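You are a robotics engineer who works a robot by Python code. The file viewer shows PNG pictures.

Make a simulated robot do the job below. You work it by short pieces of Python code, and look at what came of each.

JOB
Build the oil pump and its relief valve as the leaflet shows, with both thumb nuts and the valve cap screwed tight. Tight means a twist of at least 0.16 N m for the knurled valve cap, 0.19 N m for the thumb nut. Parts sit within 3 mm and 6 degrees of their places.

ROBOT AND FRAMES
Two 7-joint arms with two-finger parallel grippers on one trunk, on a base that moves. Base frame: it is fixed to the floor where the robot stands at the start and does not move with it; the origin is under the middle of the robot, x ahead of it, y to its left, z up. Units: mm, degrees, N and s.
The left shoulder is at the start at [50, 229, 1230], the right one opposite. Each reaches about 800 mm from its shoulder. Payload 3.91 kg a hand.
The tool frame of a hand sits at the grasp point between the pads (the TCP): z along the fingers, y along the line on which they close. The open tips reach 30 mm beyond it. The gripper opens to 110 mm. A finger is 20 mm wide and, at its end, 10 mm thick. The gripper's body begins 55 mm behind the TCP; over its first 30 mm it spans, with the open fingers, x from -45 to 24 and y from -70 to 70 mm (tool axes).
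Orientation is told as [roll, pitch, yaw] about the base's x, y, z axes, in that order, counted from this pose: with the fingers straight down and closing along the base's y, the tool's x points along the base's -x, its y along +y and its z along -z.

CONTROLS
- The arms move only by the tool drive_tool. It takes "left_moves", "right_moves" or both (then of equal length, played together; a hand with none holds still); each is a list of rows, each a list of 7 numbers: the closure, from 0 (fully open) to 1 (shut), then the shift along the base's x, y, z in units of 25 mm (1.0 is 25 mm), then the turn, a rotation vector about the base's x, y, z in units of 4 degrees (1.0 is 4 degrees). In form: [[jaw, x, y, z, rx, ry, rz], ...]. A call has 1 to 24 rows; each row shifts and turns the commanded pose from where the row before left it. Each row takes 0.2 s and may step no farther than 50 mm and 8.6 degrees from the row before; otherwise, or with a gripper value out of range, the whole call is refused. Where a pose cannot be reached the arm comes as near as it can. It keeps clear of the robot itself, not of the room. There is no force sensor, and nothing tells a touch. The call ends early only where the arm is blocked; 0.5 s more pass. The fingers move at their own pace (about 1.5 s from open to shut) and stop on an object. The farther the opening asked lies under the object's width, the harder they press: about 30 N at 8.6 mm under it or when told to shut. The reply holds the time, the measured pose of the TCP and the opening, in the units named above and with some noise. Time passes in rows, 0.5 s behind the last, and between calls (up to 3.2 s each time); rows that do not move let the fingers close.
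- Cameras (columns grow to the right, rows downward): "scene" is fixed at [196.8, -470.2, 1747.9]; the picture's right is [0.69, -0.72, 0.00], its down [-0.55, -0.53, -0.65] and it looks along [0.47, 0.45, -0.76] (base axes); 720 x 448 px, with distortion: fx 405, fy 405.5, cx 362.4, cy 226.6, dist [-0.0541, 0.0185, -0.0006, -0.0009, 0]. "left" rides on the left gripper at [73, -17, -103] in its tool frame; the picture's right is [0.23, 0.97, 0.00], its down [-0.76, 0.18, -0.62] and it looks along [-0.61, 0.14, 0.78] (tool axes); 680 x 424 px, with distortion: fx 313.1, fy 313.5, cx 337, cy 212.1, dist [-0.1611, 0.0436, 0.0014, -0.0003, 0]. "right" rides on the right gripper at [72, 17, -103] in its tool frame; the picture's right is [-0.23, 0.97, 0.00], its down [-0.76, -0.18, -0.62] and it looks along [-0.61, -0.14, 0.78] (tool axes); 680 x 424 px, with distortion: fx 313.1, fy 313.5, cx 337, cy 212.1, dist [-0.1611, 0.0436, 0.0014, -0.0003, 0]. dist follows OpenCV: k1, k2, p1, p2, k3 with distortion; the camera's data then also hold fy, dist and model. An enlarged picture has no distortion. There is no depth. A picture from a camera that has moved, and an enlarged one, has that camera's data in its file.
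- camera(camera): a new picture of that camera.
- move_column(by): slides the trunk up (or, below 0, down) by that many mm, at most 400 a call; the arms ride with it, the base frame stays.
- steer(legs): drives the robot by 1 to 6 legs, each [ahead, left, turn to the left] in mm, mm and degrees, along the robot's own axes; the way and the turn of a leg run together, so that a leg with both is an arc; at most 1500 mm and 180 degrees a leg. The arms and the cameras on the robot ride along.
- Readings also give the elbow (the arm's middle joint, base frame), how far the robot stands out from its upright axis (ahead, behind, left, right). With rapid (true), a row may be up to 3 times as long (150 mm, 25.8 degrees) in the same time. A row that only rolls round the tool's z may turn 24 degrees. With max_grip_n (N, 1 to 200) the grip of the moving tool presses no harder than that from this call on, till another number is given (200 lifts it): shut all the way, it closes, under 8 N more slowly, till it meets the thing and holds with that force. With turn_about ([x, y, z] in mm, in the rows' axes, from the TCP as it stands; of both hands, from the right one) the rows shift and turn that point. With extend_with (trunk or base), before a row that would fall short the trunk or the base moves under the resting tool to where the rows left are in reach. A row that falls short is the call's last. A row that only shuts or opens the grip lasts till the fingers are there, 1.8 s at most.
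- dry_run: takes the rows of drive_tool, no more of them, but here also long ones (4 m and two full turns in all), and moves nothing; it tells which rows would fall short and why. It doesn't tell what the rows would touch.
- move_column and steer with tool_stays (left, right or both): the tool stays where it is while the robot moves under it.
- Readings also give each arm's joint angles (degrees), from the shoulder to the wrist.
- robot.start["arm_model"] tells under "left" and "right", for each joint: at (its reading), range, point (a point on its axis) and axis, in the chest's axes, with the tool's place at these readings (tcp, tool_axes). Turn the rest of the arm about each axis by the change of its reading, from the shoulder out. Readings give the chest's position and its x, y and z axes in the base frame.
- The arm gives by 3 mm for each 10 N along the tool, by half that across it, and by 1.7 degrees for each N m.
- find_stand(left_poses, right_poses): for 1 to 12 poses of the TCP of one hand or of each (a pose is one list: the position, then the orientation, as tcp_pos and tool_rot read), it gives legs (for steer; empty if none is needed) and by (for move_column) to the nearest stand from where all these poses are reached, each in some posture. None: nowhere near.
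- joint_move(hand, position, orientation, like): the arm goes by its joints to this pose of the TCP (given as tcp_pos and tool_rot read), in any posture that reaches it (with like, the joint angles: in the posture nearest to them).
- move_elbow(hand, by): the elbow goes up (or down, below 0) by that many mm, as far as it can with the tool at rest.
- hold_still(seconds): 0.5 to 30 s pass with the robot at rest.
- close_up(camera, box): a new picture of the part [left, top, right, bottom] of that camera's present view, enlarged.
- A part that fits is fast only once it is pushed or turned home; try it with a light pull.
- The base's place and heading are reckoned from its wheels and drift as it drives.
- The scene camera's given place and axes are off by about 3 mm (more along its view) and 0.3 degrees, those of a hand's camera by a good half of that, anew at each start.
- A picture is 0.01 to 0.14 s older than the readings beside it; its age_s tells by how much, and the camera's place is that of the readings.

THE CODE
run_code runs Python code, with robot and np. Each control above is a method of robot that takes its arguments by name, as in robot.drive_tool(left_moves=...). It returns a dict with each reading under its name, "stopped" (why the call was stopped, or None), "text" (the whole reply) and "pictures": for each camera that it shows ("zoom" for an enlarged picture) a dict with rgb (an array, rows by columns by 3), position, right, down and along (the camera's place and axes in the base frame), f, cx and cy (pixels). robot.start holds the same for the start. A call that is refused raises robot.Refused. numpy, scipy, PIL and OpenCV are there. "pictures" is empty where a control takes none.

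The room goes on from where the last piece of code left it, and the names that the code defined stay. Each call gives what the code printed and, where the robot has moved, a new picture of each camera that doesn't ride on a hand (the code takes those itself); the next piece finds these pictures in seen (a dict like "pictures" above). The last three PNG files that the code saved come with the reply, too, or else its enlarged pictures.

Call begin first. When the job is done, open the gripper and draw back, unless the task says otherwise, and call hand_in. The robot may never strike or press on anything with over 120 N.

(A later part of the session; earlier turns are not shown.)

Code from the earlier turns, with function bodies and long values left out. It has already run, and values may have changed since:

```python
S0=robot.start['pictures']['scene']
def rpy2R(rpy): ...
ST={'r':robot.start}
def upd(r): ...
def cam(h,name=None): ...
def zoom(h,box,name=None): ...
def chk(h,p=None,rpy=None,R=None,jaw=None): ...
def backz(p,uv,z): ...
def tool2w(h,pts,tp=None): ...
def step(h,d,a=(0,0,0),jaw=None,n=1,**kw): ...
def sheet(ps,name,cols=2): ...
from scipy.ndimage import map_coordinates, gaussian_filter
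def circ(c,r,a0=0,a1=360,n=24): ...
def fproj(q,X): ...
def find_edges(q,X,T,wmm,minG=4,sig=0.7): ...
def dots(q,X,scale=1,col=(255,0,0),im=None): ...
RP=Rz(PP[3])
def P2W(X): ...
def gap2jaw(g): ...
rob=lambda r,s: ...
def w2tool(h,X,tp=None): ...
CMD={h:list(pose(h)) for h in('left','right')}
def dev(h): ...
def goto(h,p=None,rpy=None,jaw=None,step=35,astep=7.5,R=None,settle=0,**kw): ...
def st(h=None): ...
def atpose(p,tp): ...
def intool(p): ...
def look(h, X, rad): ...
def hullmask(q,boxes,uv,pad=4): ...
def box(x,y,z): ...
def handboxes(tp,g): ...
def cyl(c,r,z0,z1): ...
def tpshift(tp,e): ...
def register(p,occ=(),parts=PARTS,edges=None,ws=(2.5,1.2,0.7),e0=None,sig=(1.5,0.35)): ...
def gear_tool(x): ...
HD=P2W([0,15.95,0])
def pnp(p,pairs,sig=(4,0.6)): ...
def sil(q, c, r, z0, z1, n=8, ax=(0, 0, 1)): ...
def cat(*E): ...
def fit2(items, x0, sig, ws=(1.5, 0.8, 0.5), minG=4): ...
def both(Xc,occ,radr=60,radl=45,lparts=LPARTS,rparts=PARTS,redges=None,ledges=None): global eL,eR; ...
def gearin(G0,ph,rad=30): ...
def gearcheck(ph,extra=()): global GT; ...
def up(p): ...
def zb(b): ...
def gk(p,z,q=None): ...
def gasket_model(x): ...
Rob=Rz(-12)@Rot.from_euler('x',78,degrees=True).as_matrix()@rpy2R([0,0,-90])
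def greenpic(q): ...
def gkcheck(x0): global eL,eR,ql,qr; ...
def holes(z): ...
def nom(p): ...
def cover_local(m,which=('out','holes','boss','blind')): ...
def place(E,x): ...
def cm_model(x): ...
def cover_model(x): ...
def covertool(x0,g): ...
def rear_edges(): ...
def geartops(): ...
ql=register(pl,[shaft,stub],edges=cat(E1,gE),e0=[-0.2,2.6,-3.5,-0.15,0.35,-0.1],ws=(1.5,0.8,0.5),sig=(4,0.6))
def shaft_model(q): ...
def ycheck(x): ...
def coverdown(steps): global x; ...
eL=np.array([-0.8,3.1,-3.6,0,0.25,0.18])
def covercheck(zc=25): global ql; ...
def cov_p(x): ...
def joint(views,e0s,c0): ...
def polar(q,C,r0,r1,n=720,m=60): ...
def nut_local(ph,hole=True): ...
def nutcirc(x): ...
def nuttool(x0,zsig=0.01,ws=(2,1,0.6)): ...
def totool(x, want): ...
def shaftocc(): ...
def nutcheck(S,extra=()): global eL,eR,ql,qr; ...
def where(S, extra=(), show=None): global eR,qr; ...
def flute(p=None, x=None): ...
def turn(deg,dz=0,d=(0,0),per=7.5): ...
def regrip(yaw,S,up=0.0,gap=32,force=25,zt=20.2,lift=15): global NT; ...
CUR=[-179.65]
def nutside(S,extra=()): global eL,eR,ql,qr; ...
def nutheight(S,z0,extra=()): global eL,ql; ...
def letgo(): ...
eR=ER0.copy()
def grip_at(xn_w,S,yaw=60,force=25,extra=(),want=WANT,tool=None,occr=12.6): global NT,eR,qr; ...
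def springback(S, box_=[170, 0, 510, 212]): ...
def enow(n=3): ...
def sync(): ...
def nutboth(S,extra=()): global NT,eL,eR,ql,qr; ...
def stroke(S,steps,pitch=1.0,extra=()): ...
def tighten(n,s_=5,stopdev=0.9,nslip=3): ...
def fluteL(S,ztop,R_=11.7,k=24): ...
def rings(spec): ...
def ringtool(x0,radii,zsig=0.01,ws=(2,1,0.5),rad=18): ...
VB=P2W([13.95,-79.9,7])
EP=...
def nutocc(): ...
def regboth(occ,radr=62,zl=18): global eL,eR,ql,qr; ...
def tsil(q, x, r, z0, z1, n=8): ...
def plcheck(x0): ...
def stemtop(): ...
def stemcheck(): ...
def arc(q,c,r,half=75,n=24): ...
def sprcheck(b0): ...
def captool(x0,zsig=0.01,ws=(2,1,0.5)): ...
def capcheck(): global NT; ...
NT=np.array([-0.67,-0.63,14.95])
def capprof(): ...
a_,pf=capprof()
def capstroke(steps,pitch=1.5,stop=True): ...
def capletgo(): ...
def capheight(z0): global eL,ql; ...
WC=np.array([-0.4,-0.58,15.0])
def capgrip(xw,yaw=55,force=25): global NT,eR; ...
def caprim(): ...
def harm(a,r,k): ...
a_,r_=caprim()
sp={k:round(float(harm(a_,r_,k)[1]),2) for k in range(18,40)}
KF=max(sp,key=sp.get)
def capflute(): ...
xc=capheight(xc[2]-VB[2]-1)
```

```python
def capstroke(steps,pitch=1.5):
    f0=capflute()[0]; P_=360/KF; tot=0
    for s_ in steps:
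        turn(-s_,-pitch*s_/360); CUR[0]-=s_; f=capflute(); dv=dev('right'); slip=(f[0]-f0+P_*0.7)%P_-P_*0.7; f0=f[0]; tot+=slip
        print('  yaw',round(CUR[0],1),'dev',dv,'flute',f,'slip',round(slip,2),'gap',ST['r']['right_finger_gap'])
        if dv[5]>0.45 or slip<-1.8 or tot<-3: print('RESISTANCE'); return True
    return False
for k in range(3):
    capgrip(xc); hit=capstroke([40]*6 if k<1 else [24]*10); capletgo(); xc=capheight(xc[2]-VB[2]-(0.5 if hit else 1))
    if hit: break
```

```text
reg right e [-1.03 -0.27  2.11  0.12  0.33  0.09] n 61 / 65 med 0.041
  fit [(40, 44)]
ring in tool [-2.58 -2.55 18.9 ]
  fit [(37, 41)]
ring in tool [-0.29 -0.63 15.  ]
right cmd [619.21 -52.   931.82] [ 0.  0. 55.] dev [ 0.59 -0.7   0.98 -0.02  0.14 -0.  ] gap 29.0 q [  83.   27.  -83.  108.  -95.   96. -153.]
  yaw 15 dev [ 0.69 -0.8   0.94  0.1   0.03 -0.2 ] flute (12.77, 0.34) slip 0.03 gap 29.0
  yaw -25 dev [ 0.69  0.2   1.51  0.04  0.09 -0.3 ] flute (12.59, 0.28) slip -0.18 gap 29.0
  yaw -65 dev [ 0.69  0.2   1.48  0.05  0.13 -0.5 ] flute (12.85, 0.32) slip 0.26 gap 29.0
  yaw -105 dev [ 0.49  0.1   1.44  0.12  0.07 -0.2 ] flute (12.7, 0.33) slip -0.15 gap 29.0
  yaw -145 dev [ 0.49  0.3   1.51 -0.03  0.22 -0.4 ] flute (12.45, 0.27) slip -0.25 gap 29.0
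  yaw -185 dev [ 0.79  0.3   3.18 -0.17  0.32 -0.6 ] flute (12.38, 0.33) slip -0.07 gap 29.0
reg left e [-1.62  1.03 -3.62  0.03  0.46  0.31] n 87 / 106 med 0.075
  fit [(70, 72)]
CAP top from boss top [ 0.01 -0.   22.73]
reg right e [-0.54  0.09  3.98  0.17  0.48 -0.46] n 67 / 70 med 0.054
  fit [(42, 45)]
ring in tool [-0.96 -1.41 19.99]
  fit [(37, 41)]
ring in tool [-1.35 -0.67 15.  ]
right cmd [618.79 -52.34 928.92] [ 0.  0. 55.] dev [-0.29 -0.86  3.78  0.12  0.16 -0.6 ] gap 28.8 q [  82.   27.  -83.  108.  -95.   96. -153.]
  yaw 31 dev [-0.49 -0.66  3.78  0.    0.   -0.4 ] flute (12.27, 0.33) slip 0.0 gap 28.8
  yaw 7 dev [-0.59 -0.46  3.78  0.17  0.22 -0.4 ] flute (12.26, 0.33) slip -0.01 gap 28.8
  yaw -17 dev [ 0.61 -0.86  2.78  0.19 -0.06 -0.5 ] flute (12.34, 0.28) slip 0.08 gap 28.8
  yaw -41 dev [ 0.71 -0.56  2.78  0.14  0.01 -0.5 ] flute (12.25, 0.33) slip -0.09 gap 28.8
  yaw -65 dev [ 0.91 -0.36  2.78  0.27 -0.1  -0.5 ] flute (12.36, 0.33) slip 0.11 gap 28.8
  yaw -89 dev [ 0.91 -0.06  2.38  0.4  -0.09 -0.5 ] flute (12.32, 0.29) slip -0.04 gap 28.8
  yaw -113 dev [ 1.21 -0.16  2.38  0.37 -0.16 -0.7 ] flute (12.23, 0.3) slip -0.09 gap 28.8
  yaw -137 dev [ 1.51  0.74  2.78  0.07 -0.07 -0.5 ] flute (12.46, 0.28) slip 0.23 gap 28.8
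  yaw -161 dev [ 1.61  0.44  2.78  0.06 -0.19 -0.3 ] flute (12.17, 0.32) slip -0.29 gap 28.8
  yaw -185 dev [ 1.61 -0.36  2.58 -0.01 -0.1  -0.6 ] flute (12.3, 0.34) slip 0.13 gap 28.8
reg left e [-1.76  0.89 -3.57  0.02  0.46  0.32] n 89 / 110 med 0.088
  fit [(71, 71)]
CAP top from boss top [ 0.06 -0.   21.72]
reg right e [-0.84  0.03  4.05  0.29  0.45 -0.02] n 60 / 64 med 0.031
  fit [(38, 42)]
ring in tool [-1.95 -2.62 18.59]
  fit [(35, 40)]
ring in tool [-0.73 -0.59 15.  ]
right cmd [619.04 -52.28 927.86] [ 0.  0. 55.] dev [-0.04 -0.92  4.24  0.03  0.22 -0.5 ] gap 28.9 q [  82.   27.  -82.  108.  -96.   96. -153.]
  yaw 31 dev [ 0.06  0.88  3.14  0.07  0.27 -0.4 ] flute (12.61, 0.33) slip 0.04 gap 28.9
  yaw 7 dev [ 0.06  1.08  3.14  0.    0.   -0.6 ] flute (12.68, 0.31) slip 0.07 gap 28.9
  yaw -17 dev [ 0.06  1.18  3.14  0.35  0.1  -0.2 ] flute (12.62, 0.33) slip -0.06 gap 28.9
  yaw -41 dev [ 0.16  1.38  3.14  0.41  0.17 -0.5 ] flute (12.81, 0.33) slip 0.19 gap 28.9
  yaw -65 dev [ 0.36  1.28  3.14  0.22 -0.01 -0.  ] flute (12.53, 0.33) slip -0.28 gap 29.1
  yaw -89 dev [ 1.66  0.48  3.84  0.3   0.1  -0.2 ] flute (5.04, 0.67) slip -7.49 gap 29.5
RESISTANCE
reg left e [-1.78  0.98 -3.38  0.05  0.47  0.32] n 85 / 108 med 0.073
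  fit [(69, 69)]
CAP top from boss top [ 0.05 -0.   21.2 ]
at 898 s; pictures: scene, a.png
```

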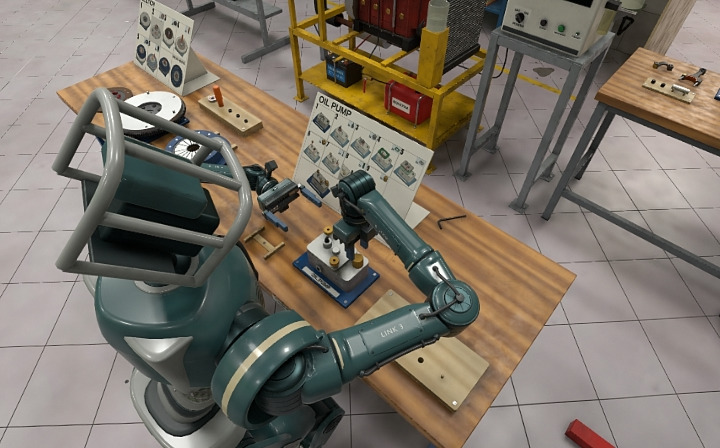

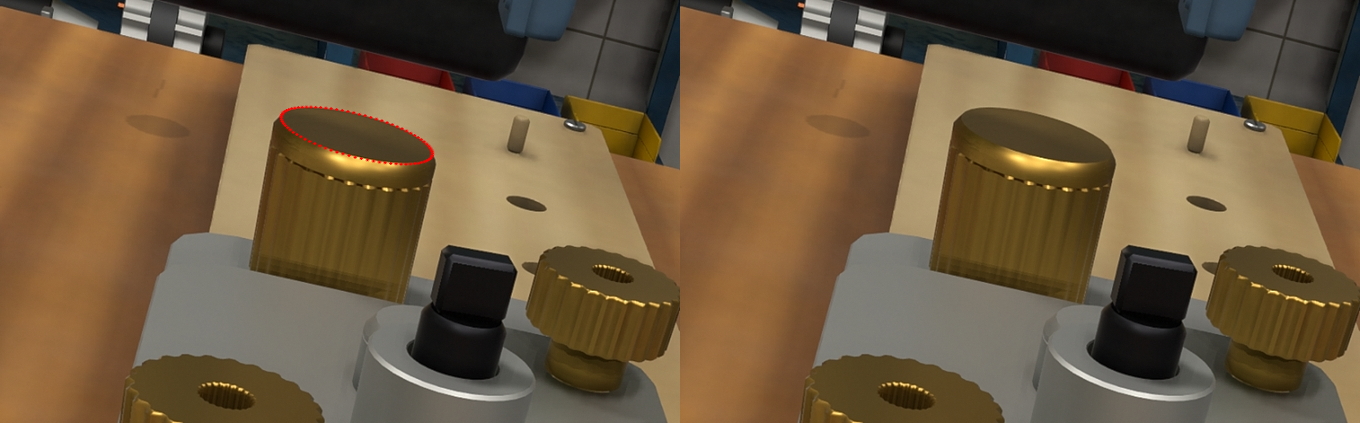

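```python
sync(); goto('right',R=rpy2R([0,0,CUR[0]]))
base=[]
for i in range(5): turn(-4); CUR[0]-=4; base.append(dev('right')[5])
print('free twist reading',np.array(base),np.mean(base))
capgrip(xc,50,200); P_=360/KF; f0=capflute()[0]; net=0
for i in range(30):
    turn(-4); CUR[0]-=4; f=capflute(); dv=dev('right'); slip=(f[0]-f0+P_*0.7)%P_-P_*0.7; f0=f[0]; net+=4+slip*25/24
    print('yaw',round(CUR[0],1),'devyaw',round(dv[5],2),'flute',f,'slip',round(slip,2),'net',round(net,1),'gap',ST['r']['right_finger_gap'])
    if dv[5]-np.mean(base)>1.2: break
```

```text
resync right [-0.04  0.38  5.17  0.3   0.1  -0.2 ]
free twist reading [-0.4 -0.1 -0.4 -0.2 -0.4] -0.299737398452113
reg right e [-0.93 -0.37  0.07  0.42  0.2   0.15] n 66 / 70 med 0.054
  fit [(41, 44)]
ring in tool [-0.99 -2.22 19.53]
  fit [(36, 41)]
ring in tool [-0.59 -0.65 15.  ]
right cmd [619.15 -51.88 931.3 ] [ 0.  0. 50.] dev [ 0.05  0.18 -2.1   0.36 -0.04  0.  ] gap 29.1 q [  81.   27.  -82.  108.  -96.   96. -148.]
yaw 46 devyaw 0.3 flute (4.15, 0.33) slip -2.38 net 1.5 gap 29.5
yaw 42 devyaw 0.3 flute (14.18, 0.33) slip -4.37 net 1.0 gap 29.6
yaw 38 devyaw 0.2 flute (10.37, 0.34) slip -3.81 net 1.0 gap 29.6
yaw 34 devyaw 0.0 flute (6.32, 0.33) slip -4.05 net 0.8 gap 29.4
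yaw 30 devyaw 0.2 flute (2.53, 0.3) slip -3.79 net 0.8 gap 29.3
yaw 26 devyaw 0.6 flute (13.42, 0.34) slip -3.51 net 1.2 gap 28.8
yaw 22 devyaw 0.6 flute (10.52, 0.34) slip -2.9 net 2.2 gap 29.2
yaw 18 devyaw 0.3 flute (6.58, 0.32) slip -3.94 net 2.1 gap 29.5
yaw 14 devyaw 0.1 flute (1.95, 0.32) slip -4.63 net 1.2 gap 29.5
yaw 10 devyaw 0.3 flute (13.07, 0.32) slip -3.28 net 1.8 gap 29.5
yaw 6 devyaw 0.1 flute (7.08, 0.5) slip -5.99 net -0.4 gap 29.0
yaw 2 devyaw 0.2 flute (3.79, 0.25) slip -3.29 net 0.1 gap 28.9
yaw -2 devyaw 0.3 flute (1.11, 0.17) slip -2.68 net 1.4 gap 28.9
yaw -6 devyaw 0.4 flute (11.36, 0.37) slip -4.15 net 1.0 gap 28.9
yaw -10 devyaw 0.2 flute (5.58, 0.16) slip -5.78 net -1.0 gap 29.0
yaw -14 devyaw 0.4 flute (3.22, 0.13) slip -2.36 net 0.6 gap 29.1
yaw -18 devyaw 0.1 flute (12.31, 0.35) slip -5.31 net -1.0 gap 29.2
yaw -22 devyaw 0.3 flute (7.48, 0.01) slip -4.83 net -2.0 gap 29.1
yaw -26 devyaw 0.1 flute (8.6, 5.1) slip 1.12 net 3.2 gap 29.1
yaw -30 devyaw 0.0 flute (13.16, 0.53) slip -9.84 net -3.1 gap 29.5
yaw -34 devyaw 0.3 flute (10.43, 0.27) slip -2.73 net -1.9 gap 29.0
yaw -38 devyaw 0.4 flute (7.85, 0.25) slip -2.58 net -0.6 gap 29.1
yaw -42 devyaw 0.4 flute (5.65, 0.23) slip -2.2 net 1.1 gap 29.2
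yaw -46 devyaw 0.2 flute (1.57, 0.34) slip -4.08 net 0.8 gap 29.3
yaw -50 devyaw 0.3 flute (12.68, 0.34) slip -3.29 net 1.4 gap 29.4
yaw -54 devyaw 0.0 flute (7.95, 0.23) slip -4.73 net 0.5 gap 29.1
yaw -58 devyaw -0.0 flute (8.43, 40.3) slip 0.48 net 5.0 gap 29.0
yaw -62 devyaw 0.2 flute (7.22, 0.09) slip -1.21 net 7.7 gap 29.0
yaw -66 devyaw 0.3 flute (11.33, 0.26) slip 4.11 net 16.0 gap 28.7
yaw -70 devyaw 0.5 flute (7.29, 0.25) slip -4.04 net 15.8 gap 29.2
at 928 s; pictures: scene, 1721_zoom.png, 1723_zoom.png, 1725_zoom.png
```

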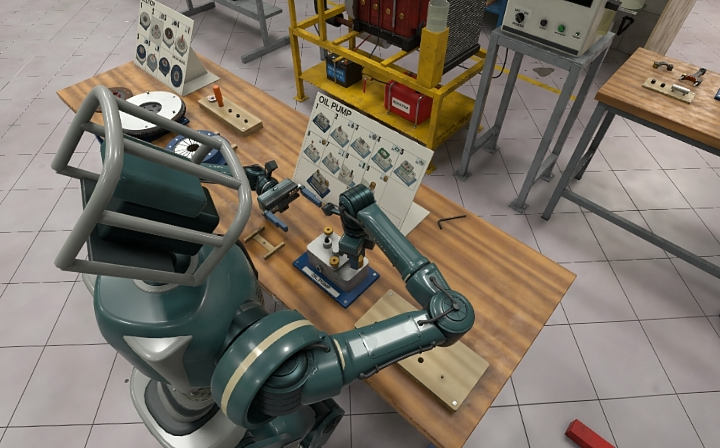

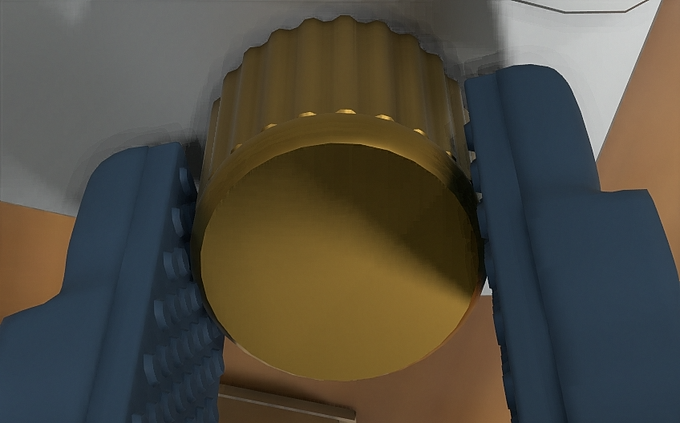

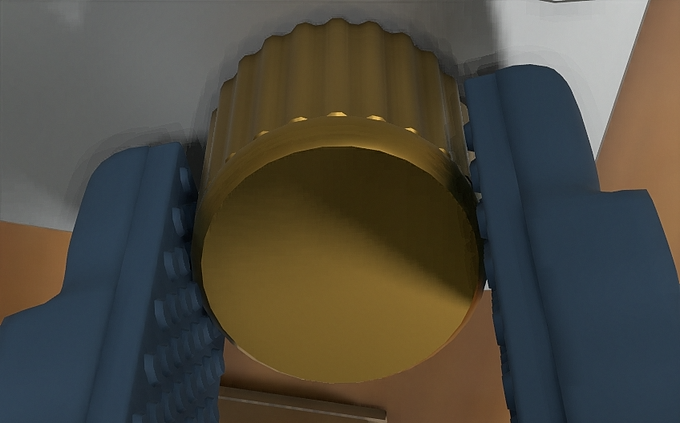

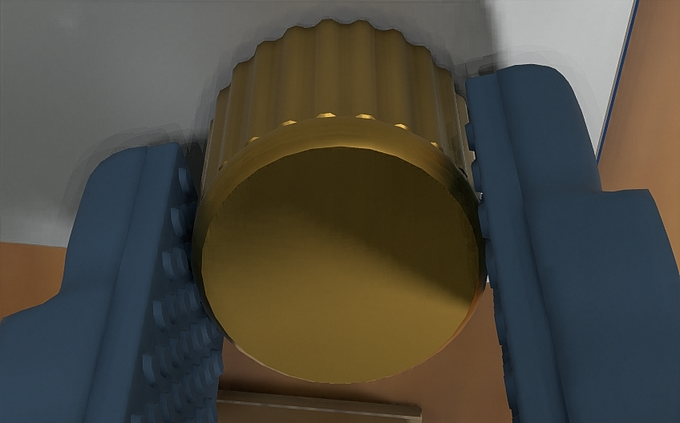

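```python
a=look('right',P2W([8,-45,8]),70); da=dev('right')
step('right',[0,0,0],jaw=gap2jaw(38)); step('right',[0,0,0],n=3); b=look('right',P2W([8,-45,8]),70); db=dev('right'); a['gap']=38
occ=[cyl(xc,15.2,888,xc[2]),cyl(HD,6.5,916,931)]
qa=register(a,occ,edges=EP,e0=da,ws=(2.5,1.2,0.6),sig=(3,0.6)); qb=register(b,occ,edges=EP,e0=qa['e'],ws=(1.5,1,0.6),sig=(3,0.6))
print('spring-back: camera',round(qa['e'][5]-qb['e'][5],2),'readings',round(da[5]-db[5],2))
step('right',[0,0,50],n=5); xc=capheight(21.1)
r=upd(robot.move_elbow(hand='right',by=60))
goto('right',[590,-150,1030],[0,0,-90],jaw=0); chk('right',[550,-200,1020],R=Rob)
goto('right',[550,-200,1020],R=Rob); goto('right',[555,-195,935],step=15,settle=1); st('right')
f1=look('right',P2W([0,-30,12]),48); f2=look('right',P2W([14,-80,10]),22); f3=look('left',P2W([5,0,14]),45); f4=look('right',P2W([-30,-41,14]),20)
sheet([f1,f2,f3,f4],'b.png')
```

```text
reg right e [-0.16 -0.45 -0.15 -0.01 -0.21  0.83] n 70 / 77 med 0.054
reg right e [-0.11 -0.46 -0.27  0.11 -0.09  0.01] n 73 / 78 med 0.048
spring-back: camera 0.82 readings 0.8
reg left e [-1.95  0.94 -2.95  0.02  0.38  0.27] n 88 / 109 med 0.08
  fit [(74, 75)]
CAP top from boss top [ 0.04 -0.   21.28]
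every row is in reach
right cmd [ 555. -195.  935.] [  -0.   78. -102.] dev [ 0.9   1.1   0.1   0.04  0.18 -0.12] gap 109.6 q [  70.   88. -103.  123.   -4.   37. -118.]
at 937 s; pictures: scene, a.png, b.png
```

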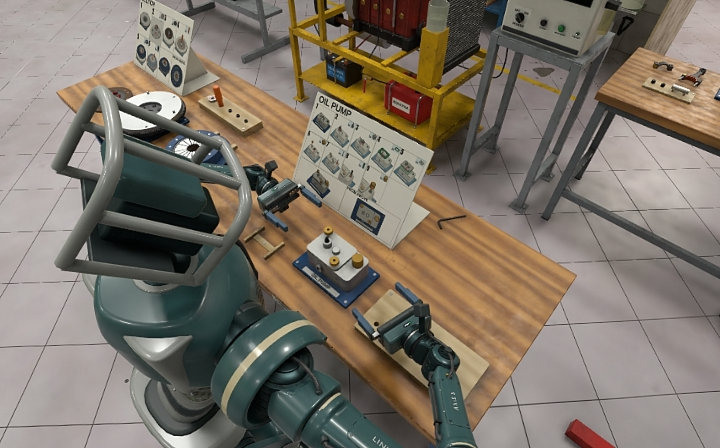

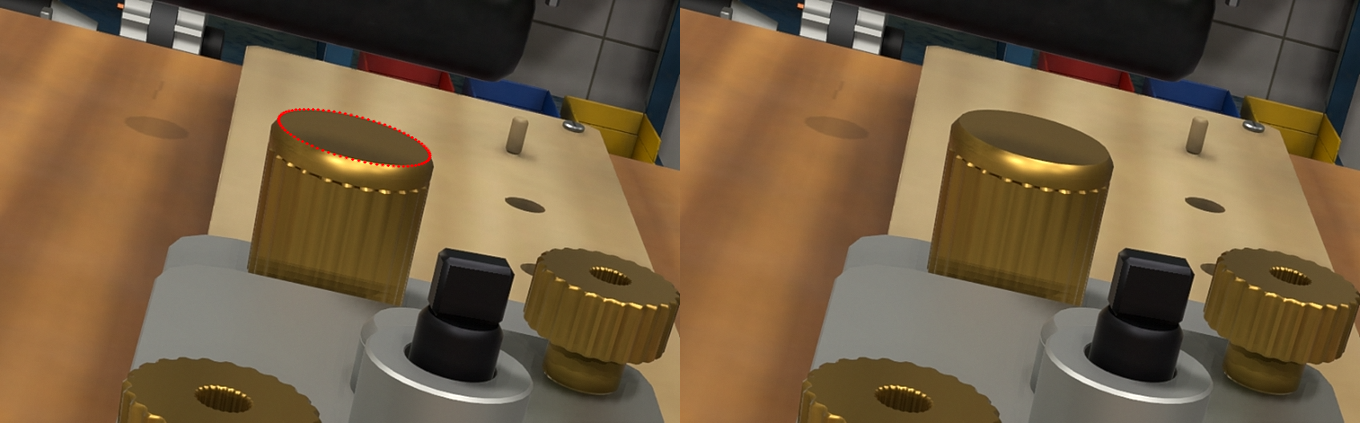

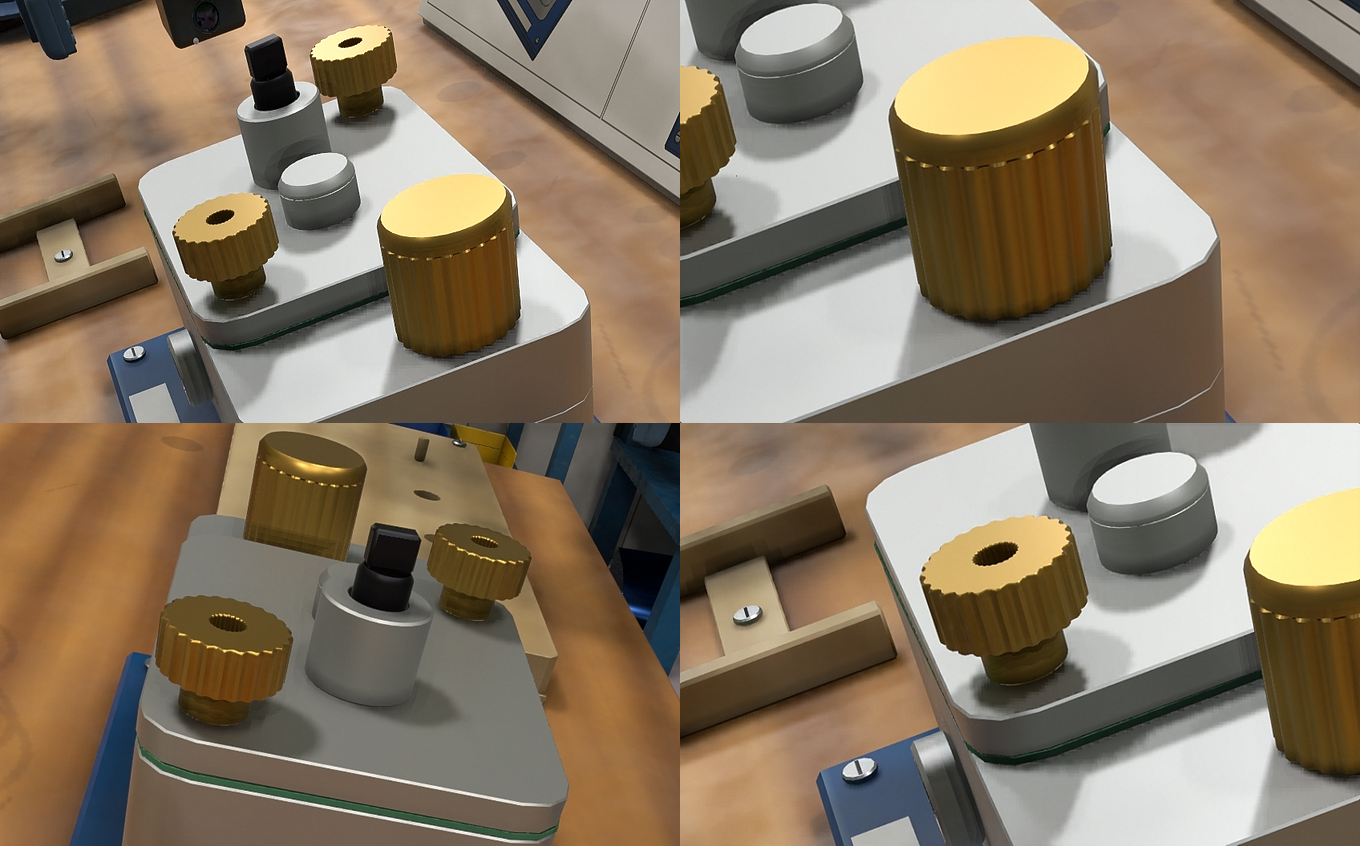

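```python
goto('right',[555,-230,1040],step=20); goto('right',[540,-330,1070],[0,0,-60],jaw=0)
goto('left',[585,240,1020],step=20); goto('left',[520,310,1070],[0,0,90],jaw=0)
r=upd(robot.steer(legs=[[-150,0,0]])); print(r['text'])
r=upd(robot.hold_still(seconds=2))
s1=cam('scene'); z=zoom('scene',[280,210,400,315]); sheet([S0,s1,z],'a.png')
```

```text
time: 947.9
left_tcp_pos: [370.4, 303.0, 1068.7]
left_tool_rot: [-0.3, 0.0, 89.9]
left_finger_gap: 110.3
left_joint angles: [83.2, 73.7, -53.6, 128.5, -72.0, 114.1, -33.5]
left_elbow: [202.9, 517.8, 1131.1]
right_tcp_pos: [387.0, -335.5, 1070.2]
right_tool_rot: [0.2, -0.2, -60.5]
right_finger_gap: 109.6
right_joint angles: [89.2, 80.0, -61.0, 125.6, -73.0, 112.5, -69.2]
right_elbow: [198.0, -532.5, 1139.1]
trunk travel left (down, up): [-350.0, 153.0]
robot x, y, heading: [64.0, -4.1, 1.3]
stands out: [383.0, 295.0, 590.0, 597.0]
chest position: [62.7, -5.9, 1129.4]
chest axes: [[0.9997, 0.0234, 0.0004], [-0.0234, 0.9997, 0.0], [-0.0004, 0.0, 1.0]]
at 950 s; pictures: scene, a.png
```

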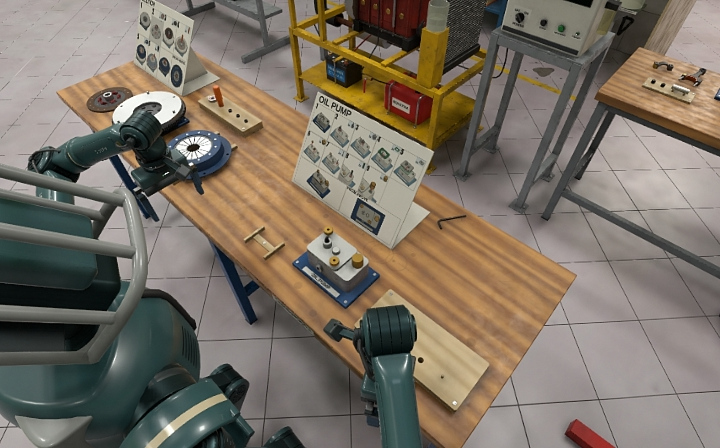

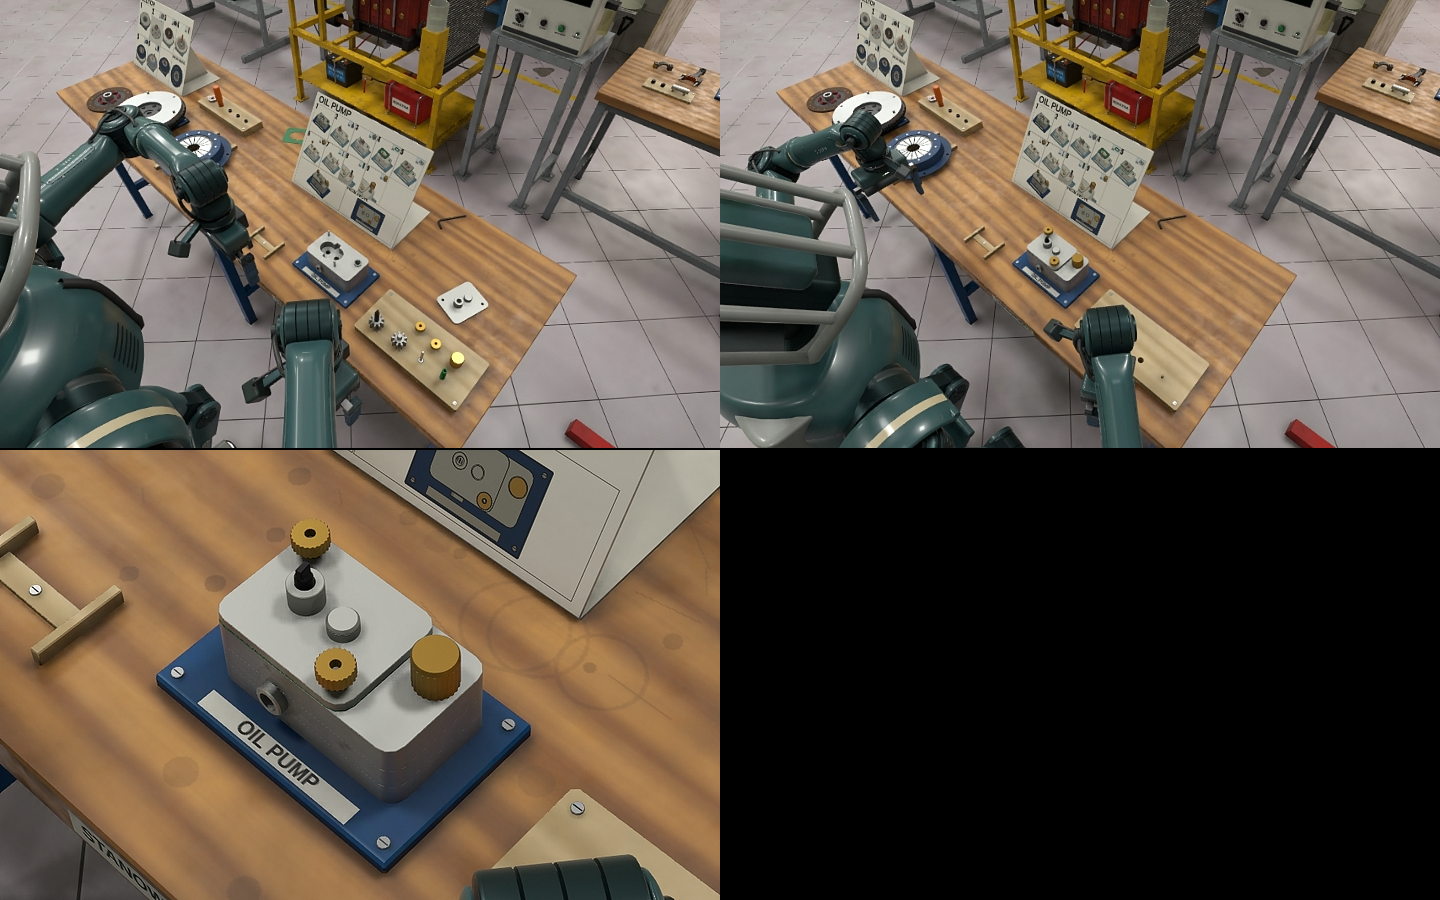

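Request:
hand_in()

```text
Handed in.
```

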